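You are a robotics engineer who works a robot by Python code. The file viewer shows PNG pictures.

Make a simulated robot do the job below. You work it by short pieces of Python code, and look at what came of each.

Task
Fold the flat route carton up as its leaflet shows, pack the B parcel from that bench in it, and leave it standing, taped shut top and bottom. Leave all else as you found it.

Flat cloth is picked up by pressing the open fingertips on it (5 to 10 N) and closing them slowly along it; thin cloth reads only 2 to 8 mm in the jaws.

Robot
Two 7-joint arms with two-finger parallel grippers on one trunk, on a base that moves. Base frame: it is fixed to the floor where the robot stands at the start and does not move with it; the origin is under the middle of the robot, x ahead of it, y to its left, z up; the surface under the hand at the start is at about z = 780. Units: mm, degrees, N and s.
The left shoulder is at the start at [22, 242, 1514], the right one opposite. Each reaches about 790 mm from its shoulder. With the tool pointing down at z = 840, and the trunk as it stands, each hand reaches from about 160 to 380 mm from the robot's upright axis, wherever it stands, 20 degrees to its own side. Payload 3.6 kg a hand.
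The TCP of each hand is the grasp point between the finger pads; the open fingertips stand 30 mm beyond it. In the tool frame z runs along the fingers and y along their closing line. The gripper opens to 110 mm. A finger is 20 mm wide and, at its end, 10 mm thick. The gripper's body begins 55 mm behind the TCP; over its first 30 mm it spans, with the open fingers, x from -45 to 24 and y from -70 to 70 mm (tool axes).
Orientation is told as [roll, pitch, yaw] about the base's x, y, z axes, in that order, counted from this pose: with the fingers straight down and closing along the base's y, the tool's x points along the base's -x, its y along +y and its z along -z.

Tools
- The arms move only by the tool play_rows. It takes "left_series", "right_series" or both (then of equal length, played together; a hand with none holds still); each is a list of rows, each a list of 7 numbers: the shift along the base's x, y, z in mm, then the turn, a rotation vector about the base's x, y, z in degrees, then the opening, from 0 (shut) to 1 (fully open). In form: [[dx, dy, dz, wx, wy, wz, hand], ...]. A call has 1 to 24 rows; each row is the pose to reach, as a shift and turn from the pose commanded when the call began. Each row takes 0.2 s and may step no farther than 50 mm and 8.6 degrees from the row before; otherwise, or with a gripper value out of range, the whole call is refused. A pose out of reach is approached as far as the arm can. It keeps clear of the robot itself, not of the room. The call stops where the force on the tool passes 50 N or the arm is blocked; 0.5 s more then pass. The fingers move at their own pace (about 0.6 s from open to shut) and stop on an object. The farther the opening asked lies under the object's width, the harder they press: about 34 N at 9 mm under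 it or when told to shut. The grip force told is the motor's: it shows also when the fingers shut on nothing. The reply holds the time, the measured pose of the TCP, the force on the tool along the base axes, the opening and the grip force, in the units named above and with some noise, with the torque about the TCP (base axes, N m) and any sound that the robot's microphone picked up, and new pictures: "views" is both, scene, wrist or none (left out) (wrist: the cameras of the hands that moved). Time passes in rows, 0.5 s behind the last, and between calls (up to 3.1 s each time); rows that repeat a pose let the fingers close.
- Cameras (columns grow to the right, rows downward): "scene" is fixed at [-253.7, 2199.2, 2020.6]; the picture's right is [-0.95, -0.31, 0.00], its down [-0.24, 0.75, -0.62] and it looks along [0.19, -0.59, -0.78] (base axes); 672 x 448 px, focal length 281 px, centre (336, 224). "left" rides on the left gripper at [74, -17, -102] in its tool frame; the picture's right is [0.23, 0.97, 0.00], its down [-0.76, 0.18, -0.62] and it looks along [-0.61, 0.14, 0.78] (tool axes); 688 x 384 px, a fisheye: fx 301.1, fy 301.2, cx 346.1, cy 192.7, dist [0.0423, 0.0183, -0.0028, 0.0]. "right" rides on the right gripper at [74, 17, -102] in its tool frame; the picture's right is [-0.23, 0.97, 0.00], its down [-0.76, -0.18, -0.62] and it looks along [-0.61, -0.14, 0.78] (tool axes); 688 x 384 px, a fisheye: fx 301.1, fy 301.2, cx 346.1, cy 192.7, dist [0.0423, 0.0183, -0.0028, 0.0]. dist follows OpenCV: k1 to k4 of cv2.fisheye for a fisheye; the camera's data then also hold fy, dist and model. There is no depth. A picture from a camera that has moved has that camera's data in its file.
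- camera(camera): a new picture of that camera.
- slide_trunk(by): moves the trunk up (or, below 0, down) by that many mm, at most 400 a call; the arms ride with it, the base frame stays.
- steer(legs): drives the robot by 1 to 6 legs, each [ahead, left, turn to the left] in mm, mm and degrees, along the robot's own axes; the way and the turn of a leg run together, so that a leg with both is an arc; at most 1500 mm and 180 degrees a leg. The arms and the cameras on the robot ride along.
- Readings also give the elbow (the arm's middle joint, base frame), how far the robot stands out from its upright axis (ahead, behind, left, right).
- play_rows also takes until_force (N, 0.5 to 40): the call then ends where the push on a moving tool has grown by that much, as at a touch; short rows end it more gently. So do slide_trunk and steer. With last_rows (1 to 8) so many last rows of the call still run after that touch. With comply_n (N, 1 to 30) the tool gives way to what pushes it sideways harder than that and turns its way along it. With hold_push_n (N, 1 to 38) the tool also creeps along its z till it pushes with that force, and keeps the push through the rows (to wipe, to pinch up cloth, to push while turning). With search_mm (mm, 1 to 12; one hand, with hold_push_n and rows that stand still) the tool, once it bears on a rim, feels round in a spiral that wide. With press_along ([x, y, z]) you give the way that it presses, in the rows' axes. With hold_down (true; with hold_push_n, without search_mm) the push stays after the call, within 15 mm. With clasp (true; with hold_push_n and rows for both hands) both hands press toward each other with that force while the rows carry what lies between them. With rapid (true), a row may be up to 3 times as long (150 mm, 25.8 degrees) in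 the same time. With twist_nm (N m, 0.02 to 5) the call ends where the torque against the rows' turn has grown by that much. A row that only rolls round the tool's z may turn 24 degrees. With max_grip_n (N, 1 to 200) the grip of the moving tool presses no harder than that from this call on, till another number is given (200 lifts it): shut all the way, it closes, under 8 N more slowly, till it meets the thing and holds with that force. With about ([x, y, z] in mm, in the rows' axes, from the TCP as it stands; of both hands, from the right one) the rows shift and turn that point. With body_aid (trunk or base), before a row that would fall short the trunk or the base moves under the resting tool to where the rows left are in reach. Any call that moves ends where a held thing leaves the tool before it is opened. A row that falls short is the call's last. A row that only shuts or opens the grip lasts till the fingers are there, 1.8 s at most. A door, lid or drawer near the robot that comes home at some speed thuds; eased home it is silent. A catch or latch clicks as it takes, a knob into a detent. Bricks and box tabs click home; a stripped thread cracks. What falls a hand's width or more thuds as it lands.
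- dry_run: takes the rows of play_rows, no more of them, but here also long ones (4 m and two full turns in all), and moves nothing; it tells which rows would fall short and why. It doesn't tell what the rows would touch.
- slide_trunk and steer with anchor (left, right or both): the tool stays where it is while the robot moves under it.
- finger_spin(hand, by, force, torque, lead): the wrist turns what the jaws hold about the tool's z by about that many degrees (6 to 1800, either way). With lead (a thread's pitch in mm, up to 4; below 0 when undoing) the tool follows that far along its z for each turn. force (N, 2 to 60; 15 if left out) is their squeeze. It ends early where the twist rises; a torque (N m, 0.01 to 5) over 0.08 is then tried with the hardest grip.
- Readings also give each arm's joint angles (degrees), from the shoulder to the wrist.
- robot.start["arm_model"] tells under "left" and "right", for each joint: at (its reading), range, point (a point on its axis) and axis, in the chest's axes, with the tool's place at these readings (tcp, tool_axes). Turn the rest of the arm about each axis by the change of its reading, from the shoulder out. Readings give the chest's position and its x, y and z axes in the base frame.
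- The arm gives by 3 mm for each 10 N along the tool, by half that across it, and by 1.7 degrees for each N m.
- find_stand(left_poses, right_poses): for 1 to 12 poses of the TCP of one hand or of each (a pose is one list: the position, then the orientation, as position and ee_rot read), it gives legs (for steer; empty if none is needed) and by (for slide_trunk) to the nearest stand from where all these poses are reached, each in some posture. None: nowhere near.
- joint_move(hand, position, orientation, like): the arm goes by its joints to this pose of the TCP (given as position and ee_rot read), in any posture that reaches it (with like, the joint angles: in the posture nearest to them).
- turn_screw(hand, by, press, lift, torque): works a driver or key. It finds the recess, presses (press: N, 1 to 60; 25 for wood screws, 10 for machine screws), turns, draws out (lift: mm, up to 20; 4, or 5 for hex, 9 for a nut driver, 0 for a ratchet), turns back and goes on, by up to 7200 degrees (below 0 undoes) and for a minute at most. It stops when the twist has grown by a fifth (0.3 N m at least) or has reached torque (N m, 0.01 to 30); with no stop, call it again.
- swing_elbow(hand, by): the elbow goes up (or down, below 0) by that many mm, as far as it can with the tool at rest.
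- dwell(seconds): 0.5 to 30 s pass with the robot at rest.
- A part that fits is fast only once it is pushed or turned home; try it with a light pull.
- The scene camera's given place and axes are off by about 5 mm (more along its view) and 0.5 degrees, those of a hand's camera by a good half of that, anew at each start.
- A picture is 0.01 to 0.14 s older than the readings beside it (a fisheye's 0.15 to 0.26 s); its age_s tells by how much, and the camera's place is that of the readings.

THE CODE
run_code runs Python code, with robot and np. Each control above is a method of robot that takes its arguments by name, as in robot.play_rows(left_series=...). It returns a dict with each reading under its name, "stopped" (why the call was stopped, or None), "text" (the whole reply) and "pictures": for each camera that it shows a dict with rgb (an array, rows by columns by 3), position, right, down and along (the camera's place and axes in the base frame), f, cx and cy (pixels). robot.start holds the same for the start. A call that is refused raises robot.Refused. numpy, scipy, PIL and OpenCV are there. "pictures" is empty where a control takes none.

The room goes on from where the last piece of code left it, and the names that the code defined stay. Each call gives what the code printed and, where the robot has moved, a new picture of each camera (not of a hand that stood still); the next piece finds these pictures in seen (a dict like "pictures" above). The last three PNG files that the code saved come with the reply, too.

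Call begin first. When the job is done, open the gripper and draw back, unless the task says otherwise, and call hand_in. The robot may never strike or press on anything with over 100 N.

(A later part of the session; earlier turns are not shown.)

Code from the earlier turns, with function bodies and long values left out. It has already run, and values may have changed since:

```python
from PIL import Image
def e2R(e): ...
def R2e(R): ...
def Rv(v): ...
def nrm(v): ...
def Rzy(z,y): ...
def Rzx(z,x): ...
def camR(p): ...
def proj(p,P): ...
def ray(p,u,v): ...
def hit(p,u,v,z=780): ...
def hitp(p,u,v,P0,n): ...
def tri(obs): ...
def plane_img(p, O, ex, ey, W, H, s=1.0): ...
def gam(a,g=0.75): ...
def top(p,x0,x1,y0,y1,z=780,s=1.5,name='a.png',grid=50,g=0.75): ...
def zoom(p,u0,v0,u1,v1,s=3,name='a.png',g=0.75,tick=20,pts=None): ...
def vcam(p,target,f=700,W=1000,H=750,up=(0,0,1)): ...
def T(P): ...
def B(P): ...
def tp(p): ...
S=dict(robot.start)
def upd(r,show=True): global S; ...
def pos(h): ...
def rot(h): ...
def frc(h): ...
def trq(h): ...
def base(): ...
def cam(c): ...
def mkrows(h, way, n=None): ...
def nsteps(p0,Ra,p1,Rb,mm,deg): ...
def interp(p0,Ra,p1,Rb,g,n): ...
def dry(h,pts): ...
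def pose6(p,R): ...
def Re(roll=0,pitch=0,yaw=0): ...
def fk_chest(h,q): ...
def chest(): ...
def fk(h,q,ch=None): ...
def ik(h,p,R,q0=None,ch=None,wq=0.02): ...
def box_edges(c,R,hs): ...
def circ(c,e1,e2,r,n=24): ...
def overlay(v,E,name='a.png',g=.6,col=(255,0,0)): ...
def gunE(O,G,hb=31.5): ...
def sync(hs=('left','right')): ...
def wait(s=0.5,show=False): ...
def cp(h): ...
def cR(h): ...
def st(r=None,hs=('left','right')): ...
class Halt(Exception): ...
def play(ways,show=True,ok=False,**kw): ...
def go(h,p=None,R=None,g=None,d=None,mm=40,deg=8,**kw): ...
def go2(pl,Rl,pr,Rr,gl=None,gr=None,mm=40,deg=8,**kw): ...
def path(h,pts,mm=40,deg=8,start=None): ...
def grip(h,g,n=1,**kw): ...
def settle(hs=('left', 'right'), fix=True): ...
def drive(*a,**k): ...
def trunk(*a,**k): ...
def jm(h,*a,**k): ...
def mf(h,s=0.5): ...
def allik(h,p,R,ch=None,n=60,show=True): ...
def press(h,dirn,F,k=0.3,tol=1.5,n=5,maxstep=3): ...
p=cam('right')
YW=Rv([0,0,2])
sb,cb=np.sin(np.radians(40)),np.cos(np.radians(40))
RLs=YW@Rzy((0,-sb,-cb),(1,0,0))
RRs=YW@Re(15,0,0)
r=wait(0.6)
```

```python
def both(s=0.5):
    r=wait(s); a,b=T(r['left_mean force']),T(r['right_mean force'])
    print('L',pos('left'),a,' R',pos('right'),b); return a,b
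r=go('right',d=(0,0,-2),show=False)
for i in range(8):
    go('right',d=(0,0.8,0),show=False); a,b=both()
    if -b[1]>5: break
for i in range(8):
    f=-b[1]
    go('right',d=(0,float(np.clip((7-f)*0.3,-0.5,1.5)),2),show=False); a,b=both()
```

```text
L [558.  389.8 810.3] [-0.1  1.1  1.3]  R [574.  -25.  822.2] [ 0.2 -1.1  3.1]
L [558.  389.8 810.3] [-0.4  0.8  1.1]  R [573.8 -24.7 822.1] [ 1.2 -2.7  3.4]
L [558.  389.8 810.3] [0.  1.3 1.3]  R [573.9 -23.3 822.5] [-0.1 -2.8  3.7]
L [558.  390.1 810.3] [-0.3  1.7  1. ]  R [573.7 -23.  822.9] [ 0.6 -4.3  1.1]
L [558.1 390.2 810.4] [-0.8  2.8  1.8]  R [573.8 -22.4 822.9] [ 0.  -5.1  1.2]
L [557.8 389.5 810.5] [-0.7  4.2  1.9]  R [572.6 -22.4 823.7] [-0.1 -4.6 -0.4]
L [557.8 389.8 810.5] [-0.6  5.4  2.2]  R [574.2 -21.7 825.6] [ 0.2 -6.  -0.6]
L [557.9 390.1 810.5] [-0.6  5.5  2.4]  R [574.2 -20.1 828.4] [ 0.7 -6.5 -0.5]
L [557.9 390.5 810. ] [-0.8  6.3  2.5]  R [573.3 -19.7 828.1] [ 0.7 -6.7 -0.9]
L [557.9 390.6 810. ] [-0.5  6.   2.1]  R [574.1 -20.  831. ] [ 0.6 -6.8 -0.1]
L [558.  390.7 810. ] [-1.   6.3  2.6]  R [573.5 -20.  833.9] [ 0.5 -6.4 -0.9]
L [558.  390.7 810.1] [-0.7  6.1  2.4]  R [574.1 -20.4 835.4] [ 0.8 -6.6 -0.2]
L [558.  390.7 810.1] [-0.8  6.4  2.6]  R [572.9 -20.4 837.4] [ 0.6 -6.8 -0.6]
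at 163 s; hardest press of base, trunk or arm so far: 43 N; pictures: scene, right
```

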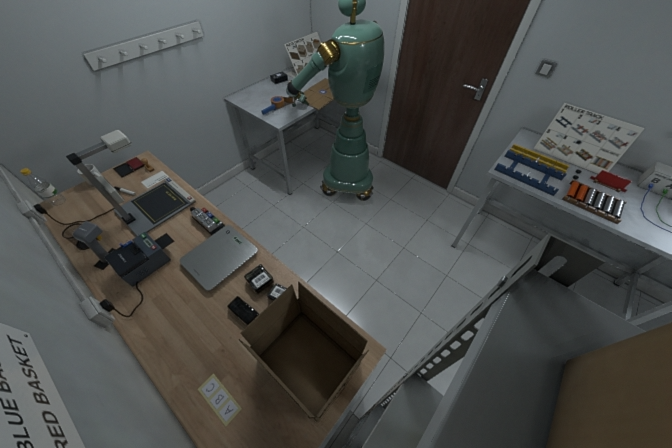

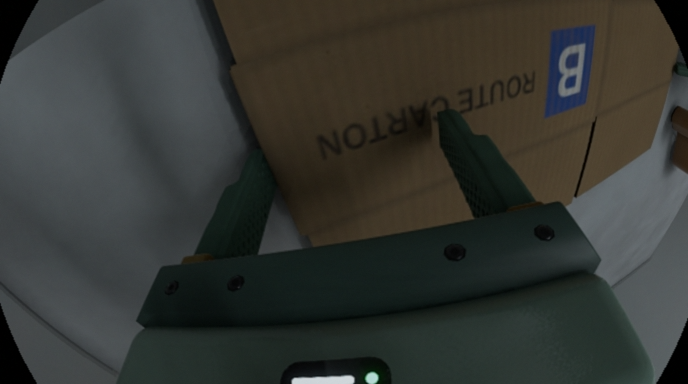

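```python
for i in range(5):
    go('right',d=(0,0.5,3.5),show=False); a,b=both()
for i in range(12):
    go('right',d=(0,1,1),show=False); a,b=both()
    if -b[1]>25: break
pl=cam('left')
```

```text
L [557.9 390.8 810.1] [-0.5  6.7  2.7]  R [573.1 -20.5 840.3] [ 0.5 -7.2 -0.2]
L [558.  391.  810.1] [-0.7  6.8  2. ]  R [573.  -19.1 843.3] [ 0.4 -6.3 -0.3]
L [558.  391.  810.1] [-0.2  6.4  2.7]  R [572.1 -19.7 847.9] [ 0.7 -5.6 -0.2]
L [558.  391.  810.1] [-0.6  6.6  2.5]  R [573.4 -20.1 851.2] [ 0.6 -6.6 -0.3]
L [557.9 391.1 810.1] [-0.9  6.8  2.4]  R [574.  -18.7 855.7] [ 0.4 -6.4 -0.1]
L [556.9 391.6 810.5] [-0.5  7.8  2.7]  R [573.  -18.2 856.6] [ 0.5 -8.3 -0.2]
L [556.9 391.7 810.5] [-1.   8.1  2.6]  R [573.2 -17.9 857.1] [ 0.5 -8.8  0.3]
L [558.5 391.6 811.2] [-0.9  9.1  3.1]  R [572.8 -16.7 859.9] [  0.6 -10.3   0.7]
L [558.5 392.  811.2] [-0.7  9.4  2.4]  R [573.6 -16.8 860.4] [  0.8 -10.9   0. ]
L [557.9 392.8 811.7] [-0.7 10.5  3. ]  R [573.2 -16.5 860.7] [  0.8 -11.7   0.7]
L [557.9 392.9 811.7] [-1.2 10.6  3.2]  R [572.9 -15.6 860.8] [  0.8 -12.3   0. ]
L [558.  393.1 811.7] [-1.1 11.5  3.4]  R [572.7 -15.2 862.7] [  1.2 -13.1   0.9]
L [557.9 393.2 811.7] [-1.5 11.9  2.9]  R [572.8 -15.  863. ] [  0.7 -13.5   1.1]
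L [558.  393.7 809.9] [-1.2 12.8  3.5]  R [572.  -13.9 864.2] [  0.5 -13.8   0.5]
L [558.  394.  809.9] [-1.4 13.1  3.3]  R [572.7 -13.4 866.2] [  1.1 -15.3   0.9]
L [558.2 394.7 811.5] [-1.3 14.1  4. ]  R [573.2 -12.3 866.5] [  0.9 -15.9   1.1]
L [558.2 395.2 811.5] [-1.4 15.   4.1]  R [572.3 -13.  866.8] [  1.4 -17.4   1.4]
at 180 s; hardest press of base, trunk or arm so far: 43 N; pictures: scene, right, left
```

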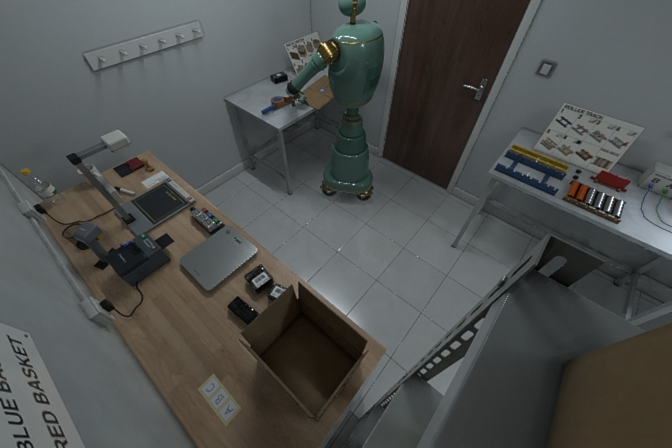

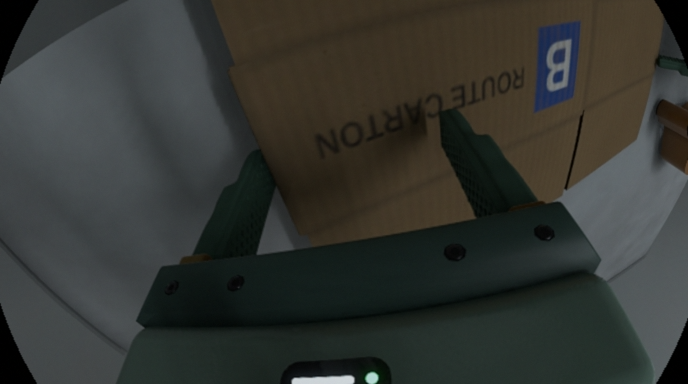

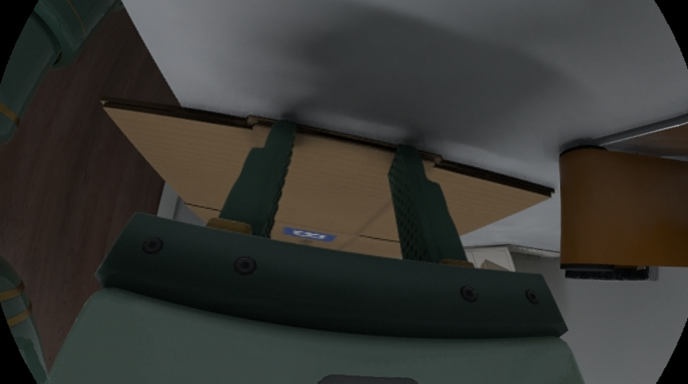

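```python
r=go('right',d=(0,-12,-12),mm=3); both()
r=go('right',d=(0,-4,-30),mm=3); both()
r=go('right',d=(0,-15,0),mm=3); both()
r=go('left',d=(0,12,5),mm=5)
r=go2(cp('left')+[0,0,130],None,cp('right')+[0,0,130],None)
# pry pose of the right hand: fingers forward and down, closing line upright
def Rfw(pitch,yaw=0,camleft=True):
    z=Rv([0,0,yaw])@np.array([np.cos(np.radians(pitch)),0,-np.sin(np.radians(pitch))]); x=Rv([0,0,yaw])@np.array([0,1. if camleft else -1.,0])
    return Rzx(z,x)
ch=(np.array([20,296,1314.]),chest()[1])
for cl in(True,False):
    print(cl); o=allik('right',(430,60,815),Rfw(35,2,cl),ch,n=30)
for cl in(True,):
    print('left',cl); o=allik('left',(435,330,785),Rfw(5,2,cl),ch,n=30)
```

```text
R [573.8 -18.1 856.3] z [-0.01, 0.25, -0.97] y [-0.03, 0.97, 0.25] F [ 0.9 -7.5  0.4] M [-0.25, -0.02, -0.02] w 86.2 g 2.7
L [558.4 391.7 812.3] [-0.1  7.5  2.3]  R [573.8 -18.1 856.3] [ 0.8 -6.3 -0.3]
R [573.2 -21.6 824.9] z [-0.01, 0.25, -0.97] y [-0.03, 0.97, 0.25] F [ 0.8 -5.4 -1.4] M [-0.15, -0.01, -0.06] w 85.7 g 2.7
  off right [-1.1 -1.9 -2.7] mm 0.4 deg
L [557.7 389.3 812.1] [-0.7  5.1  2.6]  R [573.2 -21.6 824.9] [ 0.5 -4.3 -0.8]
R [574.8 -34.9 825.8] z [-0.01, 0.26, -0.97] y [-0.03, 0.96, 0.26] F [-0.2 -0.7 -0.6] M [-0.02, -0.02, 0.01] w 85.0 g 0.0
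L [557.9 387.9 811.8] [0.1 1.4 3.2]  R [574.7 -34.8 825.7] [ 0.1  0.1 -0. ]
L [556.1 400.6 815.9] z [0.02, -0.64, -0.77] y [1.0, 0.04, -0.0] F [-0.1 -0.8  0.6] M [-0.01, 0.01, 0.0] w 50.2 g 0.1
L [558.2 399.4 944.6] z [0.02, -0.64, -0.77] y [1.0, 0.04, -0.0] F [ 0.2 -0.1  0.4] M [0.01, 0.01, -0.02] w 50.2 g 0.0
R [574.8 -33.8 955.6] z [-0.01, 0.26, -0.97] y [-0.03, 0.96, 0.26] F [-0.4  0.3 -0.1] M [-0.01, 0.01, 0.0] w 85.0 g 0.1
True
[-10  -6   6  93  19 -30  79] elbow [  -2   83 1004]
[ -9  11 -11  93  -3 -30 120] elbow [   2    2 1007]
[ -8  16 -16  93  -9 -31 132] elbow [   9  -21 1011]
[ -7 -17  18  93  32 -34  55] elbow [  11  136 1012]
[  15   41  -62   93  -19  -50 -166] elbow [ 105 -131 1069]
[  35   45  -91   93  -15  -61 -144] elbow [ 167 -143 1106]
[  54   41 -119   93   -7  -70 -125] elbow [ 228 -129 1143]
[  9  38 -53  93 136  47 -18] elbow [  86 -120 1057]
[ 26  44 -78  93 133  56  -4] elbow [ 140 -141 1089]
False
[ -7  19 -20  93 -12 -33 -39] elbow [  15  -37 1015]
[  -6  -21   23   93   36  -37 -133] elbow [  20  156 1017]
[ -6  22 -24  93 -14 -34 -33] elbow [  21  -50 1018]
[ -2  28 -32  93 -18 -38 -19] elbow [  38  -77 1029]
[ 25  44 -77  93 -17 -56  26] elbow [ 138 -141 1088]
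[ 38  44 -95  93 -14 -62  38] elbow [ 176 -143 1111]
[  69   30 -145   93    3  -79   77] elbow [ 287  -84 1178]
[ -8  15 -16  93 156  31 115] elbow [   8  -19 1010]
[  45   44 -105   93  133   65 -170] elbow [ 198 -140 1125]
left True
[  12  -12  -38   33 -109  -64   68] elbow [ 108  456 1019]
[ 18  -7 -63  33 -78 -73  68] elbow [ 128  472 1020]
[ 21  -6 -74  33 -65 -77  69] elbow [ 138  476 1022]
[ 24  -6 -86  33 -51 -82  71] elbow [ 150  479 1026]
[ 28  -6 -98  33 -38 -87  74] elbow [ 162  478 1031]
[  17   -8  -61   33   60   72 -153] elbow [ 126  471 1020]
[   8  -21   -4   33   -3   57 -134] elbow [  94  424 1026]
[  27   -6  -97   33   91   86 -156] elbow [ 161  478 1031]
at 189 s; hardest press of base, trunk or arm so far: 43 N; pictures: scene, right, left
```

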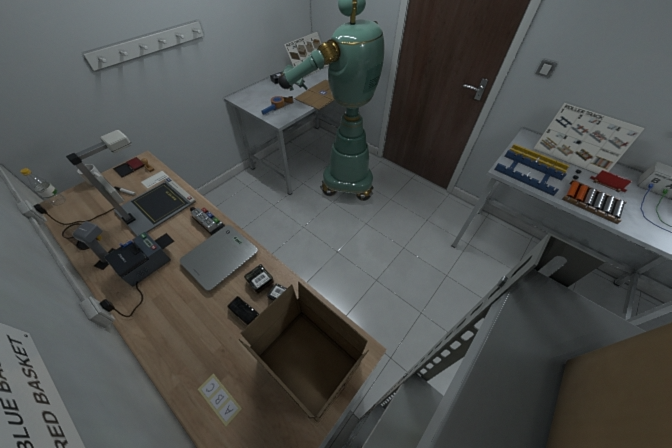

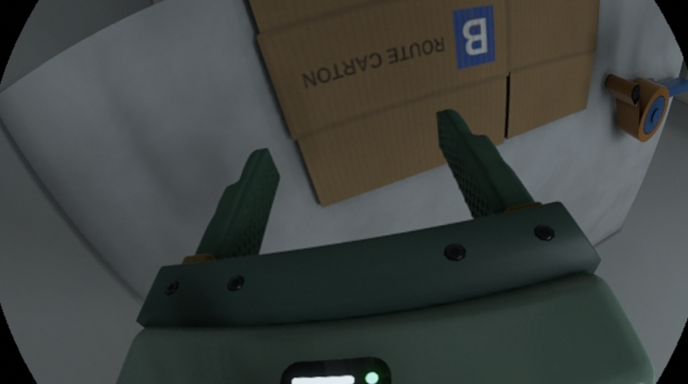

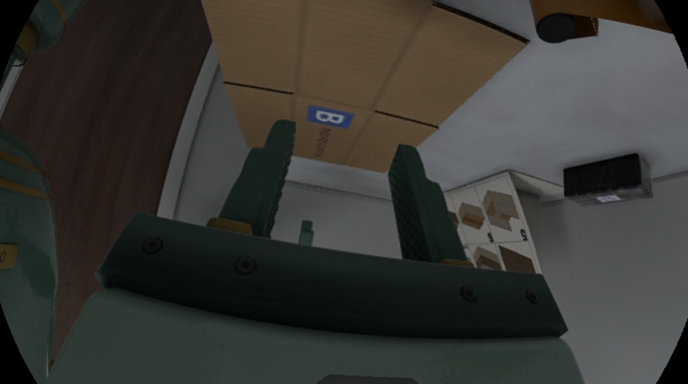

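```python
r=go2((560,400,1060),Re(0,-20,0),(560,30,1060),Re(0,-10,0))
r=drive(40,290,0)
r=trunk(-80)
RP=Rfw(35,2,False)
dry('right',[((470,60,960),Re(0,-10,60)),((430,70,900),RP),((380,80,830),RP)])
RH=Rzy((0.55,-0.4,-0.73),(0.59,0.81,0))
dry('left',[((560,200,900),RH),((570,170,820),RH)])
```

```text
L [ 562.2  403.4 1062.3] z [0.34, 0.0, -0.94] y [-0.0, 1.0, 0.0] F [ 0.6 -0.8  0.6] M [-0.01, -0.01, 0.02] w 50.2 g 0.1
R [ 559.2   30.1 1058.8] z [0.18, 0.0, -0.98] y [-0.01, 1.0, 0.0] F [ 0.7 -0.6  0.3] M [0.05, 0.02, 0.0] w 85.0 g 0.0
  off left [2.2 3.4 2.3] mm 0.2 deg
L [ 471.7  394.7 1060.8] z [0.34, -0.0, -0.94] y [0.0, 1.0, 0.0] F [-1.   0.5 -0.2] M [-0.02, 0.06, 0.0] w 50.2 g 0.0
R [ 466.9   20.  1056.5] z [0.18, 0.0, -0.98] y [-0.0, 1.0, 0.0] F [-0.  -0.2  0.8] M [0.01, -0.04, -0.03] w 85.0 g 0.1
base [ 34.9 287.1] head 0.2 chest [  58.9  287.9 1315. ] travel [-428.0, 335.0]
left q [74.4, 33.2, -82.9, 117.4, 90.8, -111.4, 117.7] elbow [ 342.5  675.8 1228.5]
right q [66.2, 58.0, -70.2, 117.1, 101.0, -105.8, 89.6] elbow [ 249.  -202.3 1236.3]
L [470.6 394.  982.9] z [0.35, 0.0, -0.94] y [0.0, 1.0, 0.0] F [-1.   0.9  0.4] M [0.02, -0.0, -0.02] w 50.2 g 0.1
R [466.3  19.6 978.8] z [0.18, 0.0, -0.98] y [-0.0, 1.0, 0.0] F [-0.5  0.1  0.2] M [0.0, -0.01, 0.04] w 85.0 g 0.1
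base [ 34.9 287.2] head 0.2 chest [  75.8  288.8 1235.4] travel [-348.0, 415.0]
left q [85.5, 34.0, -92.9, 121.1, 90.5, -104.5, 121.4] elbow [ 364.8  676.6 1183.5]
right q [70.9, 60.5, -73.5, 121.0, 100.7, -103.9, 91.2] elbow [ 259.  -213.3 1167.7]
every row is in reach
every row is in reach
at 196 s; hardest press of base, trunk or arm so far: 43 N; pictures: scene, right, left
```

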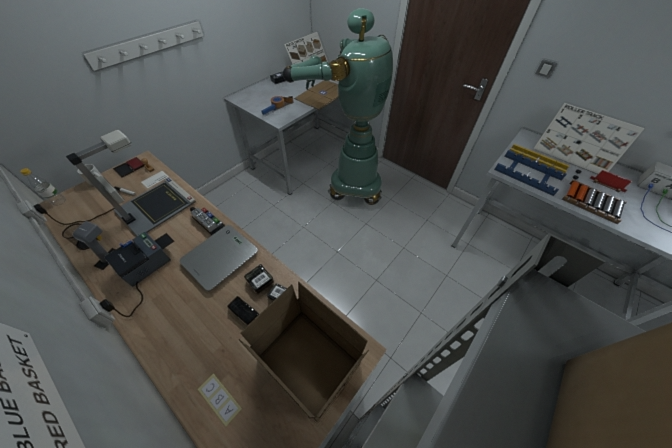

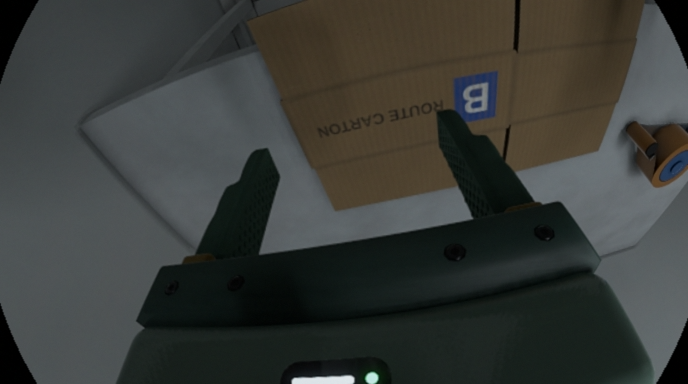

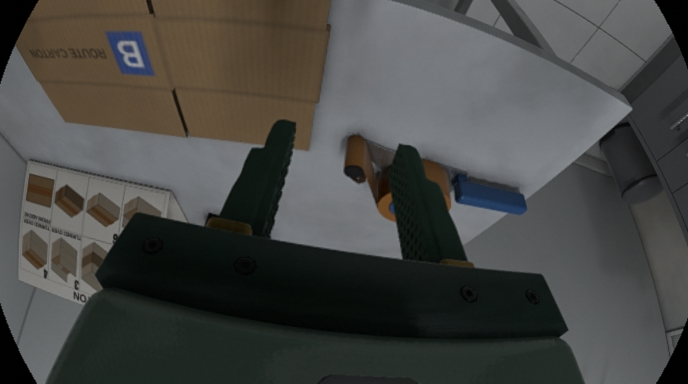

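```python
r=play({'right':path('right',[((470,60,960),Re(0,-10,60),40/110),((430,70,900),RP),((380,85,830),RP)])})
pA=cam('right')
r=go('right',(385,85,800),Rfw(15,2,False)); wait()
pB=cam('right'); print(pB['position'])
v=vcam(pB,(430,100,788),f=900,W=1400,H=500); Image.fromarray(gam(v['rgb'],.6)).save('a.png')
r=go('right',(380,85,825),RP)
r=play({'left':path('left',[((560,220,900),RH,0.55),((575,200,840),RH)])})
r=go('left',d=(0,0,-28),mm=3,until_force=4)
press('left',(0,0,-1),12)
base()
top(pA,400,520,-80,260,z=792,s=4,name='b.png',grid=20)
```

```text
R [381.2  87.4 830.8] z [0.82, 0.03, -0.57] y [-0.57, -0.01, -0.82] F [-0.5 -0.  -0.5] M [0.02, 0.01, 0.05] w 40.5 g 0.1
R [386.   87.  800.4] z [0.96, 0.04, -0.26] y [-0.26, -0.01, -0.97] F [-0.2  0.4 -0.1] M [0.01, 0.01, 0.0] w 40.5 g 0.0
[286.3   7.9 811.7]
R [379.9  85.3 827.2] z [0.82, 0.03, -0.57] y [-0.57, -0.02, -0.82] F [-0.3 -0.7 -0.8] M [0.0, 0.02, 0.01] w 40.5 g 0.1
L [575.9 200.6 840.6] z [0.55, -0.4, -0.73] y [0.59, 0.81, 0.0] F [-0.6 -0.4 -0.3] M [0.02, 0.01, 0.0] w 60.9 g 0.1
L [576.7 200.6 820.8] z [0.55, -0.4, -0.73] y [0.59, 0.81, -0.0] F [0.5 0.3 1.9] M [-0.04, 0.04, -0.05] w 60.6 g 0.0
STOPPED: stopped in row 9 (left hand): the force on the tool changed by as much as was asked; the commanded pose now lies on the row's line, as far along as the tool got
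  off left [1.7 0.6 8.8] mm 0.3 deg
press 11.8 [575.4 201.3 822.7]
base [ 35.  287.2] head 0.2 chest [  76.2  288.7 1233.7] travel [-348.0, 415.0]
left q [64.1, 4.5, -96.4, 69.1, 36.7, -46.4, 69.6] elbow [ 360.6  524.4 1066. ]
right q [29.1, 53.3, -89.5, 126.1, -7.5, -87.7, 33.5] elbow [ 176.  -189.1 1041.6]
at 210 s; hardest press of base, trunk or arm so far: 43 N; pictures: scene, right, left, a.png, b.png
```

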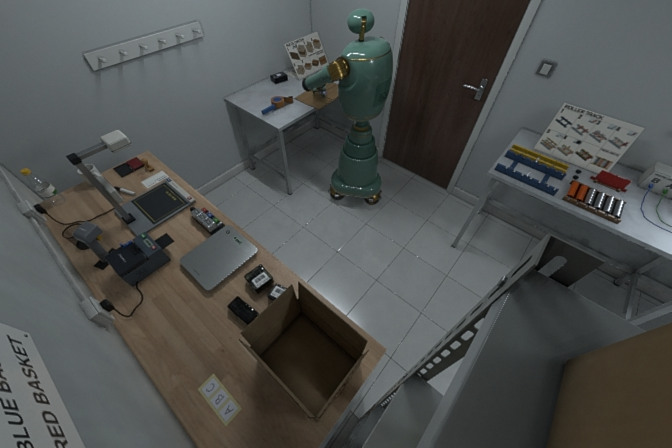

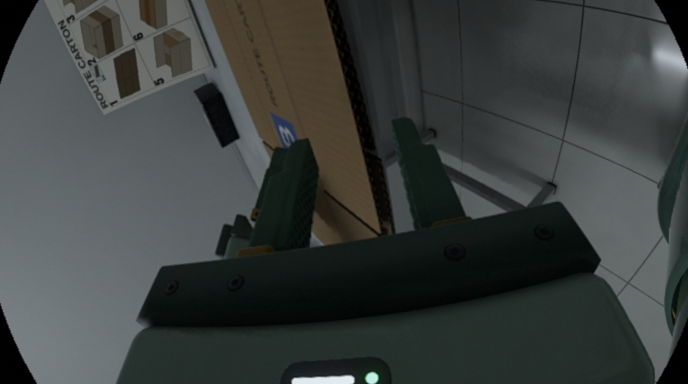

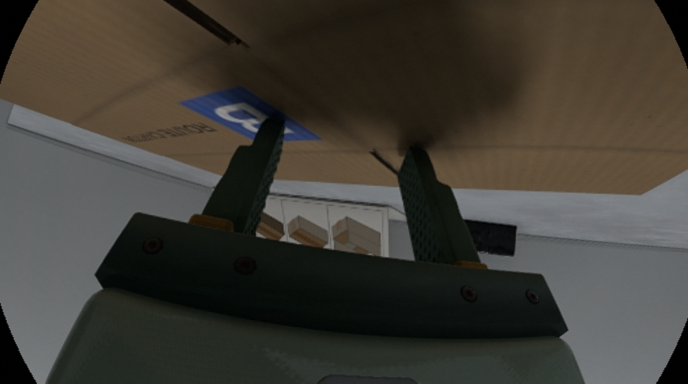

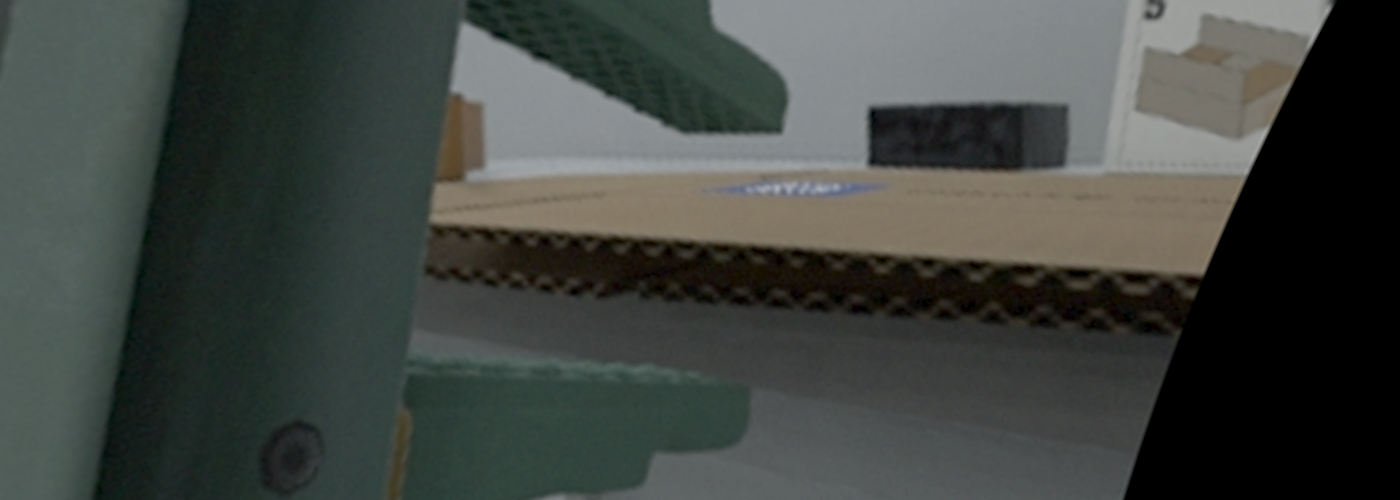

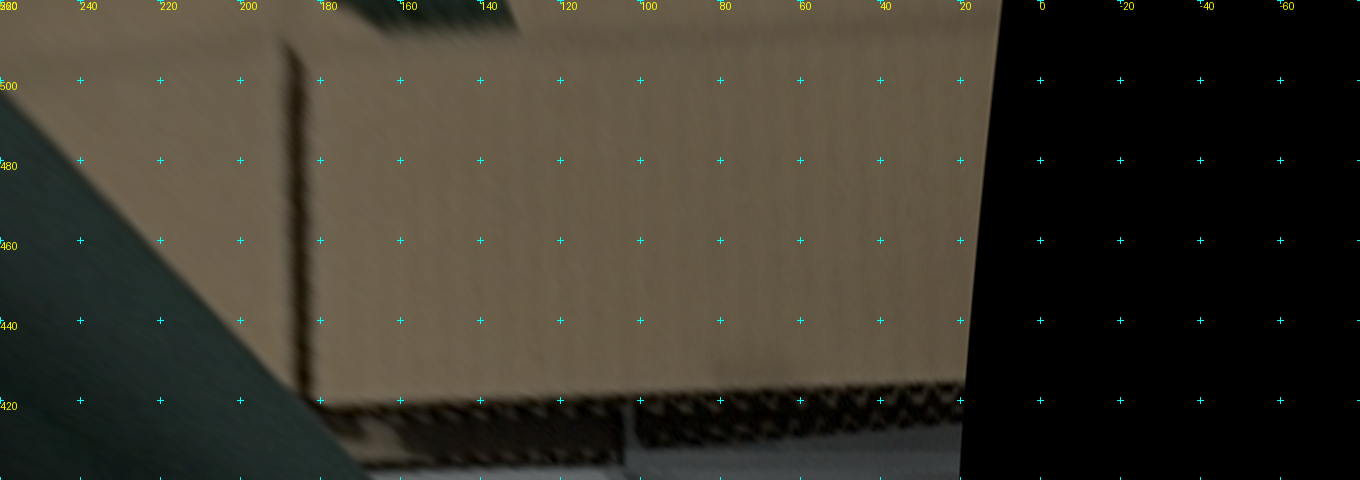

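```python
def fingE(h,w=None):
    p,R=pos(h),rot(h); w=S[h+'_grip_width'] if w is None else w; E=[]
    for s in(-1,1): E+=box_edges(p+R@[0,s*(w/2+5),20],R,(10,5,10))
    return E
def fix(h,p,tol=0.8,n=3):
    for i in range(n):
        wait(); e=np.array(p,float)-pos(h)
        if np.abs(e).max()<tol: break
        go(h,d=e,show=False)
    print(h,'at',pos(h))
Eoff=RP@[0,20.2,30]; print(Eoff)
tg=np.array([418,85,786.])-Eoff
go('right',tg,mm=8,show=False); fix('right',tg)
p=cam('right')
E=fingE('right')+[(np.array([426.5,20,z]),np.array([420,180,z])) for z in(790.3,)]
overlay(vcam(p,(424,85,788),f=1500,W=1200,H=700),E)
```

```text
[ 13.    0.5 -33.8]
right at [406.5  84.4 821. ]
at 215 s; hardest press of base, trunk or arm so far: 43 N; pictures: scene, right, a.png
```

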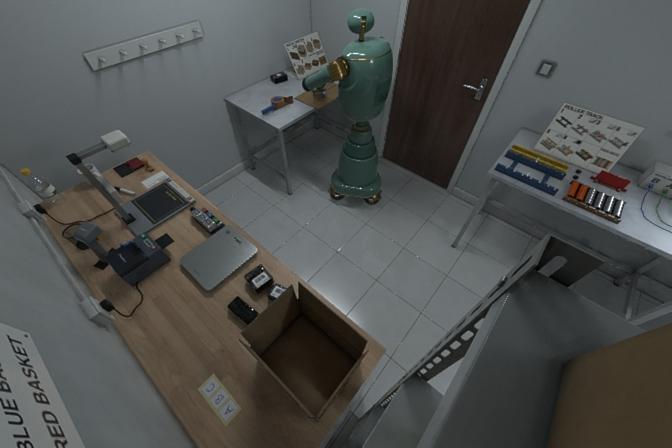

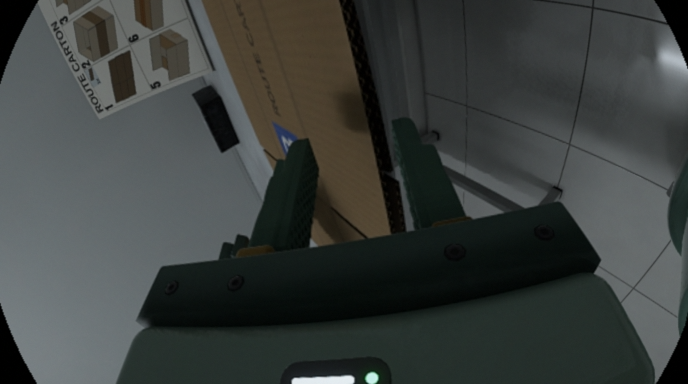

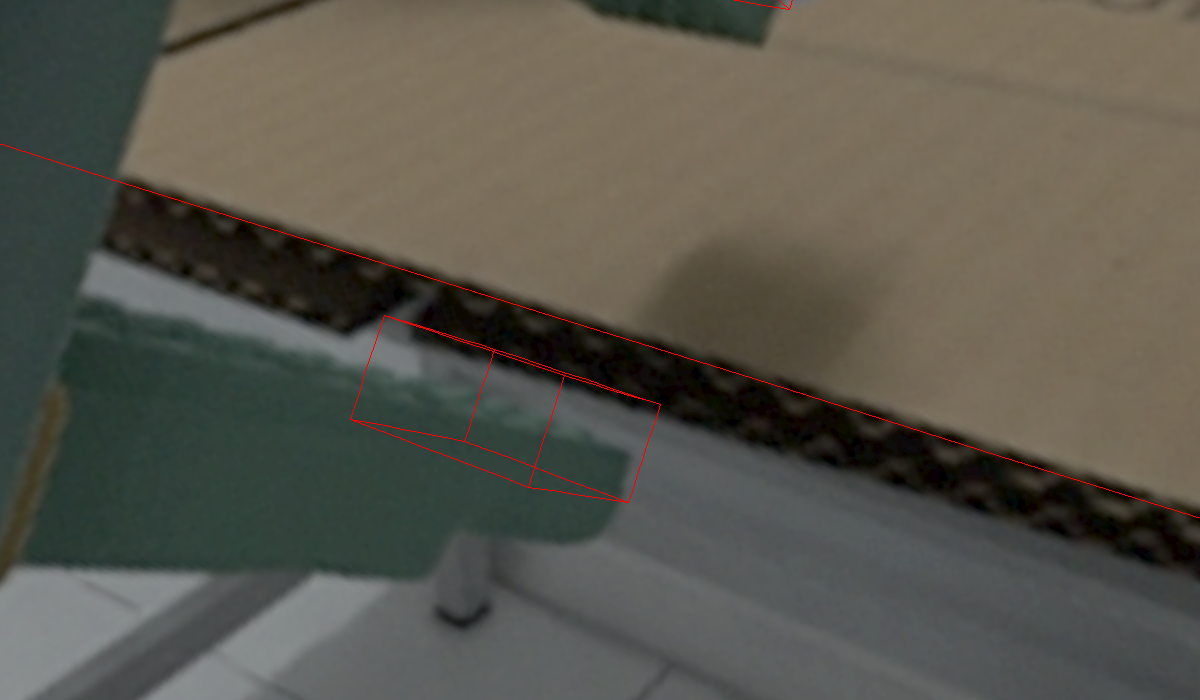

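```python
r=go('right',d=(9,0.3,-0.7),mm=1.5,until_force=2); print(mf('right'))
p=cam('right'); im1=overlay(vcam(p,(426,85,786),f=1500,W=1200,H=450),[],None)
r=go('right',d=(10,0.3,0),mm=1.5,until_force=2); print(mf('right'))
p=cam('right'); im2=overlay(vcam(p,(430,85,786),f=1500,W=1200,H=450),[],None)
Image.fromarray(np.vstack([im1,im2])).save('a.png')
```

```text
R [415.5  84.9 819.5] z [0.82, 0.03, -0.57] y [-0.57, -0.02, -0.82] F [0.3 0.2 0.2] M [0.0, 0.0, 0.03] w 40.5 g 0.1
  off right [-1.  -0.2  3.4] mm 0.1 deg
[-0.1 -0.1  0. ]
R [416.8  85.  817.8] z [0.82, 0.03, -0.57] y [-0.57, -0.02, -0.82] F [-1.2 -0.3 -0.5] M [0.04, -0.0, -0.03] w 40.6 g 0.1
STOPPED: stopped in row 4 (right hand): the force on the tool changed by as much as was asked; the commanded pose now lies on the row's line, as far along as the tool got
  off right [-9.7 -0.4  1.7] mm 0.1 deg
[-0.7 -0.5  0.4]
at 219 s; hardest press of base, trunk or arm so far: 43 N; pictures: scene, right, a.png
```

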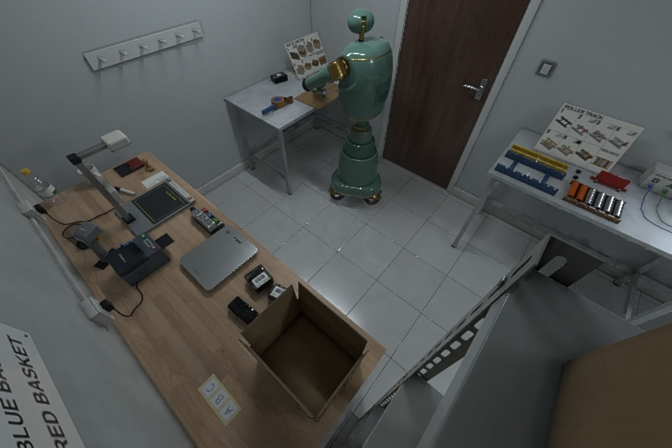

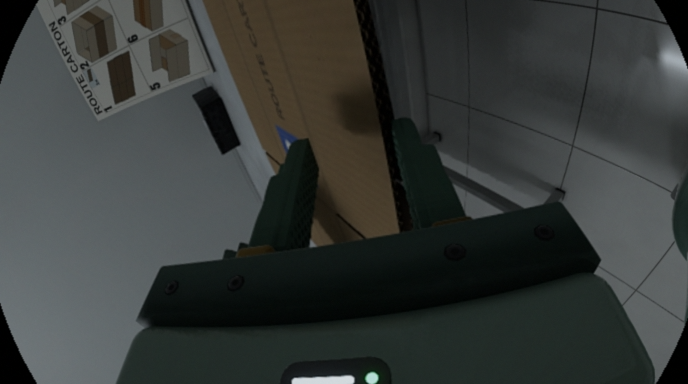

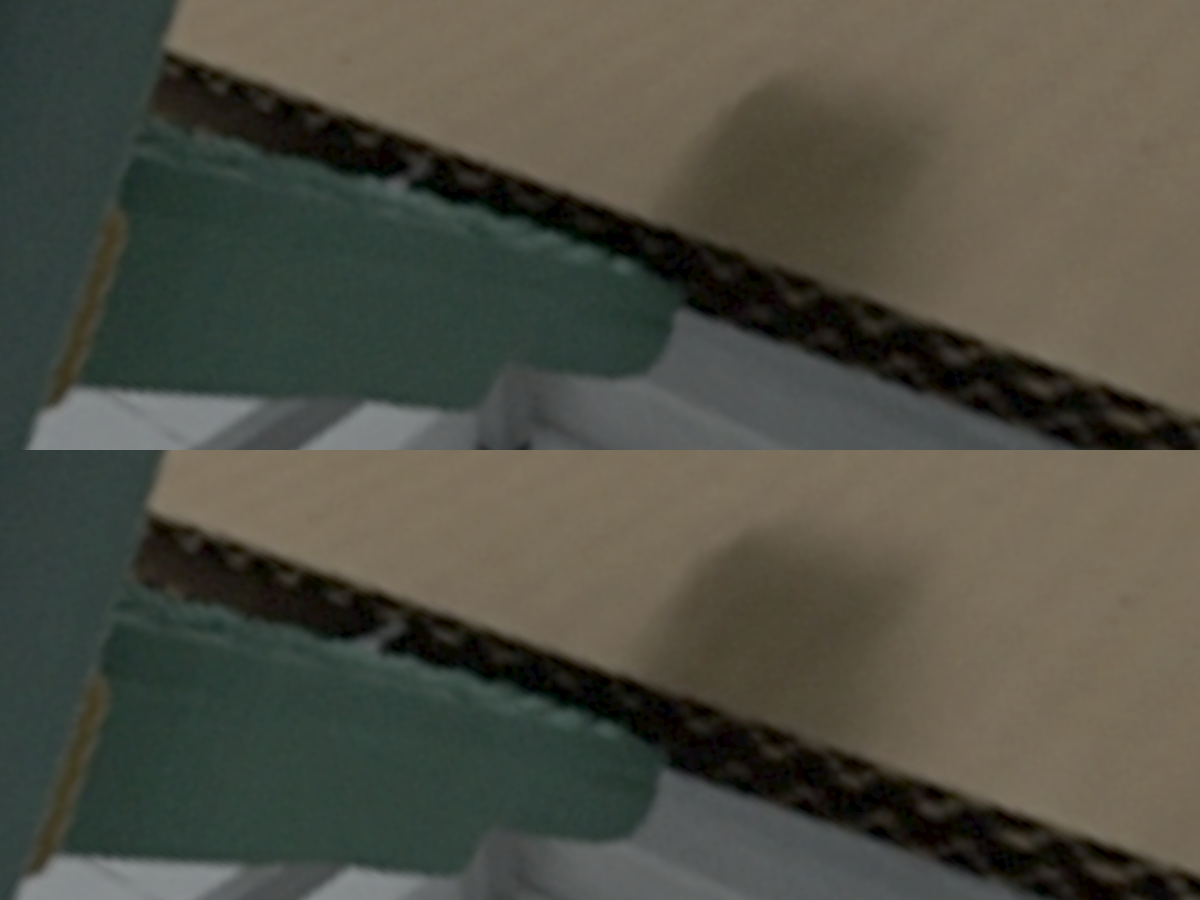

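```python
ims=[]
for d in[(2,0,3),(2,0,3),(3,0,3),(4,0,3),(5,0,3)]:
    go('right',d=d,mm=1.5,show=False); print(mf('right'),pos('right'))
    p=cam('right'); ims.append(overlay(vcam(p,pos('right')+Eoff,f=1000,W=800,H=300),[],None))
Image.fromarray(np.vstack(ims)).save('a.png')
```

```text
[-0.9 -0.3 -0.6] [418.7  84.3 822.1]
[-2.3 -0.4 -0.9] [421.3  84.5 823.5]
[-2.8 -0.9 -1.6] [423.6  86.  828.6]
[-3.  -1.2 -1.5] [427.2  85.1 830.4]
[-3.2 -0.6 -1.8] [430.8  84.7 832.4]
at 226 s; hardest press of base, trunk or arm so far: 43 N; pictures: scene, right, a.png
```

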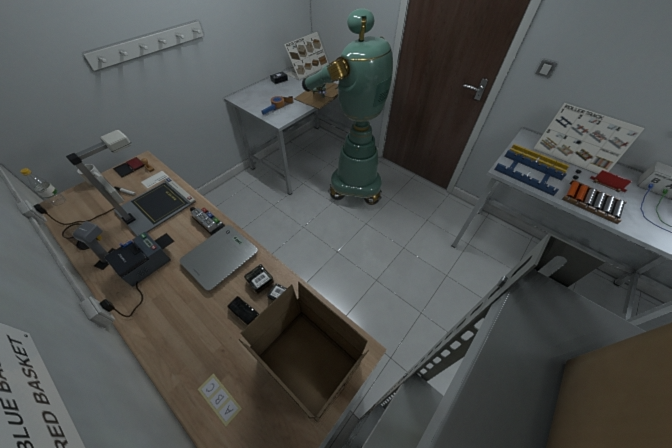

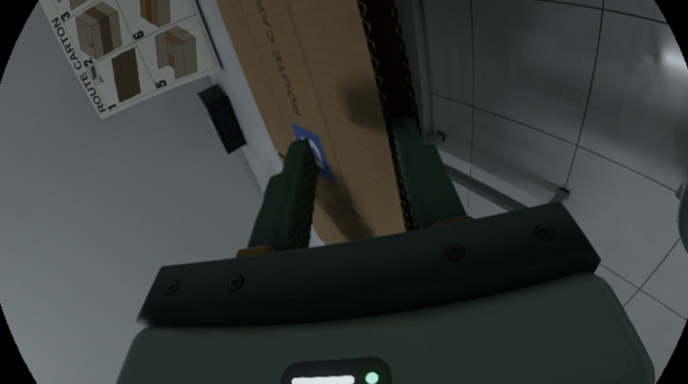

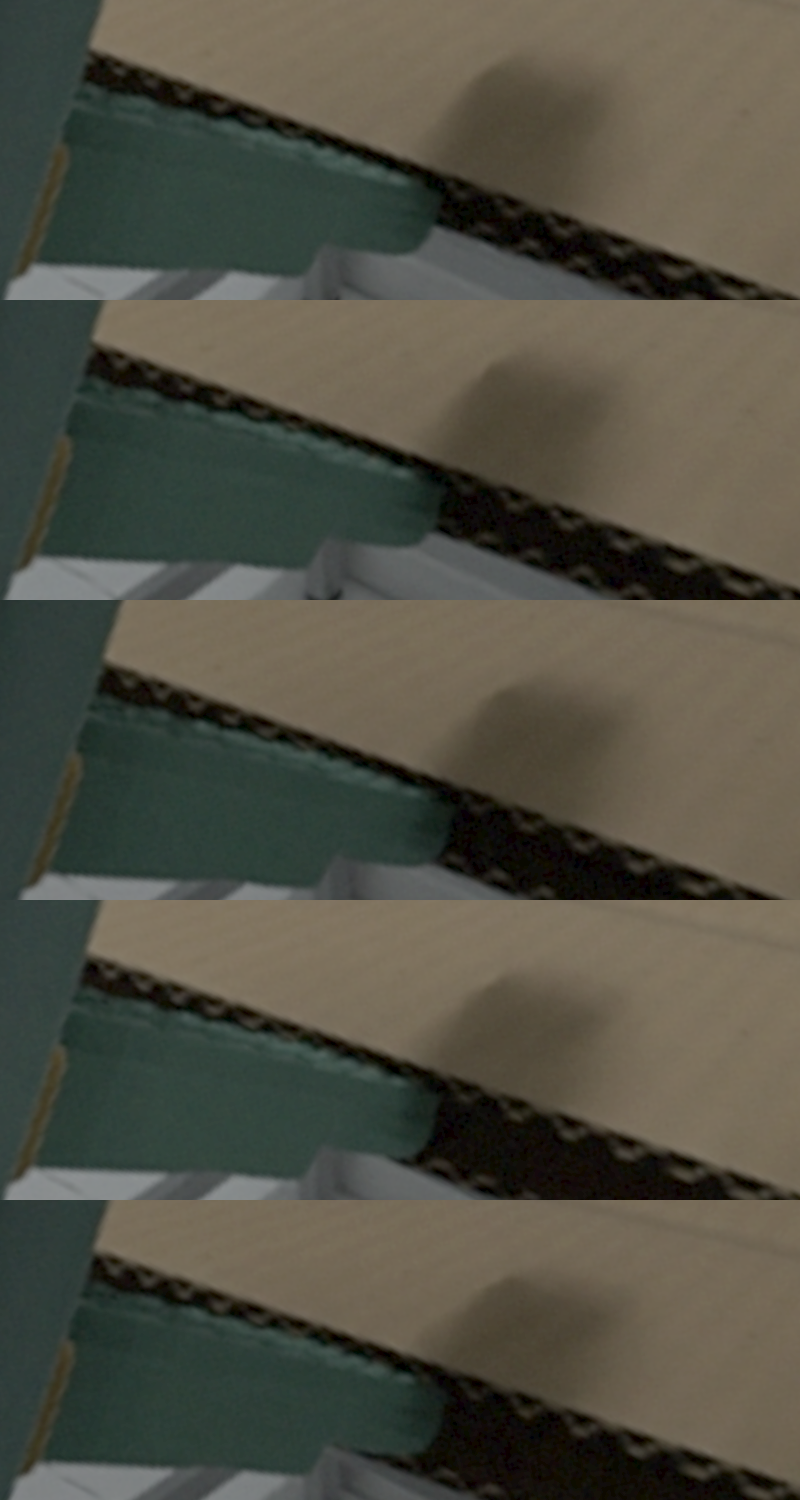

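```python
wait();sync(('right',))
eu,ev,ez=YW@[1,0,0],YW@[0,1,0],np.array([0,0,1.])
Hn=np.array([516.5,88,791.5])      # hinge of upper long flap (mid thickness), at the finger's v
def flap_pose(phi,depth,dv,w,pitch=None):
    # lower pad under the flap; fingertips 'depth' mm in from the flap's edge
    ph=np.radians(phi); d=-eu*np.cos(ph)+ez*np.sin(ph); n=eu*np.sin(ph)+ez*np.cos(ph)
    edge=Hn+ev*dv+d*89-n*1.5
    R=Rfw(phi if pitch is None else pitch,2,False)
    return edge+R[:,2]*(depth-30)-R[:,1]*(w/2),R
print(flap_pose(12,19,0,40.5,35)[0],pos('right'))
p1,R1=flap_pose(20,20,0,40.5,28); p2,R2=flap_pose(24,22,0,40.5); p3,R3=flap_pose(24,25,-95,40.5); p4,R4=flap_pose(24,45,-95,40.5)
r=play({'right':path('right',[(p1,R1),(p2,R2)],mm=4,deg=3)}); print(mf('right'))
r=go('right',p3,R3,mm=10); print(mf('right'))
r=go('right',p4,R4,mm=5); print(mf('right'))
p=cam('right'); overlay(vcam(p,pos('right')+[20,20,0],f=600,W=1000,H=700),[])
```

```text
[431.8  85.  831.4] [430.8  84.7 832.4]
R [436.1  84.2 848.3] z [0.91, 0.03, -0.41] y [-0.41, -0.02, -0.91] F [-3.6 -2.2 -1.9] M [-0.07, 0.12, 0.01] w 40.8 g 2.2
[-4.  -0.7 -3. ]
R [444.4  -9.1 848.5] z [0.91, 0.03, -0.41] y [-0.41, -0.02, -0.91] F [ 0.1 -0.2 -0.3] M [-0.01, -0.03, -0.03] w 40.2 g 0.1
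  off right [2.8 0.6 1.6] mm 0.1 deg
[-0.1 -0.2 -0.3]
R [461.5  -7.9 839.5] z [0.91, 0.03, -0.41] y [-0.41, -0.02, -0.91] F [-0.   0.3 -0.3] M [-0.03, -0.0, 0.04] w 40.2 g 0.0
[-0.  -0.3 -0. ]
at 233 s; hardest press of base, trunk or arm so far: 43 N; pictures: scene, right, a.png
```

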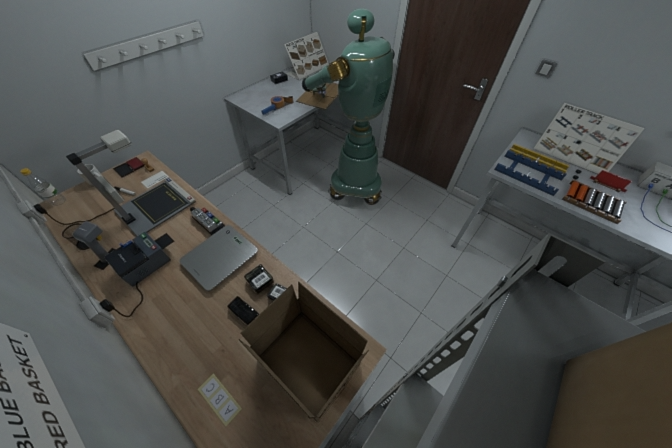

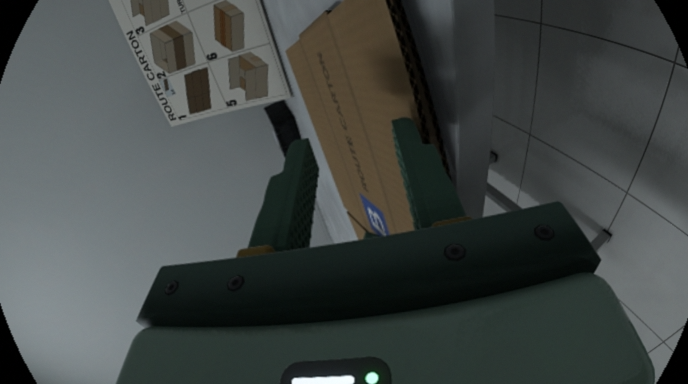

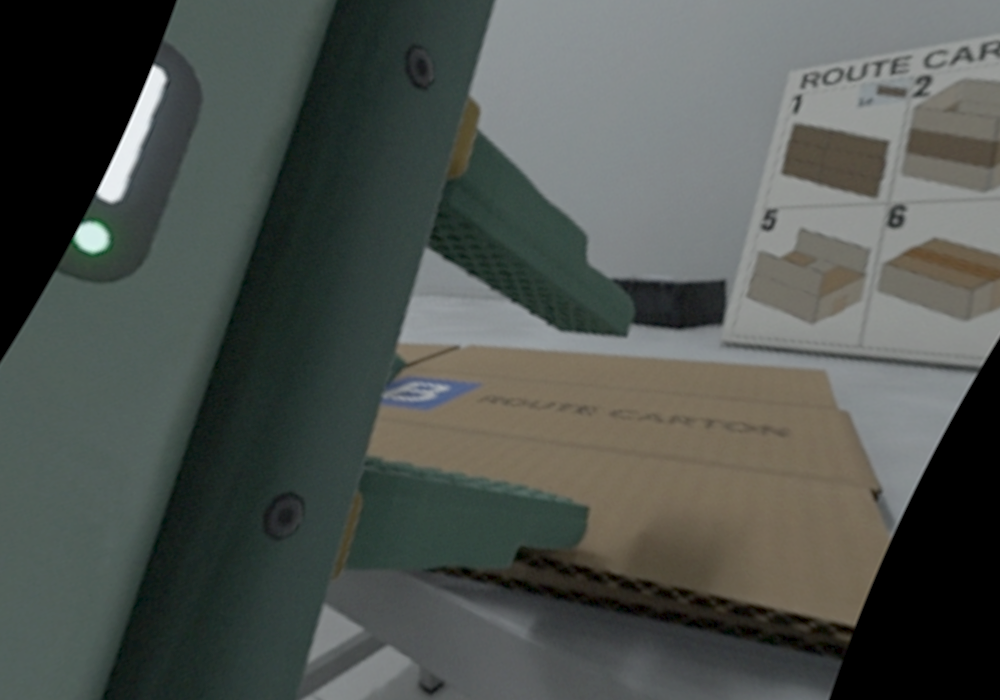

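```python
print(mf('left'),pos('left'))
r=go('right',(390,85,850),RP,mm=20)
p=cam('right'); pA2=p; top(p,400,640,-80,260,z=790,s=4,name='a.png',grid=20)
p=cam('left'); top(p,480,760,-80,400,z=791,s=2.8,name='b.png',grid=20)
```

```text
[-0.3 -0.9  3.1] [574.9 200.  822. ]
R [392.4  85.2 850.4] z [0.82, 0.03, -0.57] y [-0.57, -0.03, -0.82] F [-0.2 -1.5 -0.2] M [-0.0, -0.02, -0.01] w 40.2 g 0.0
at 235 s; hardest press of base, trunk or arm so far: 43 N; pictures: scene, right, a.png, b.png
```

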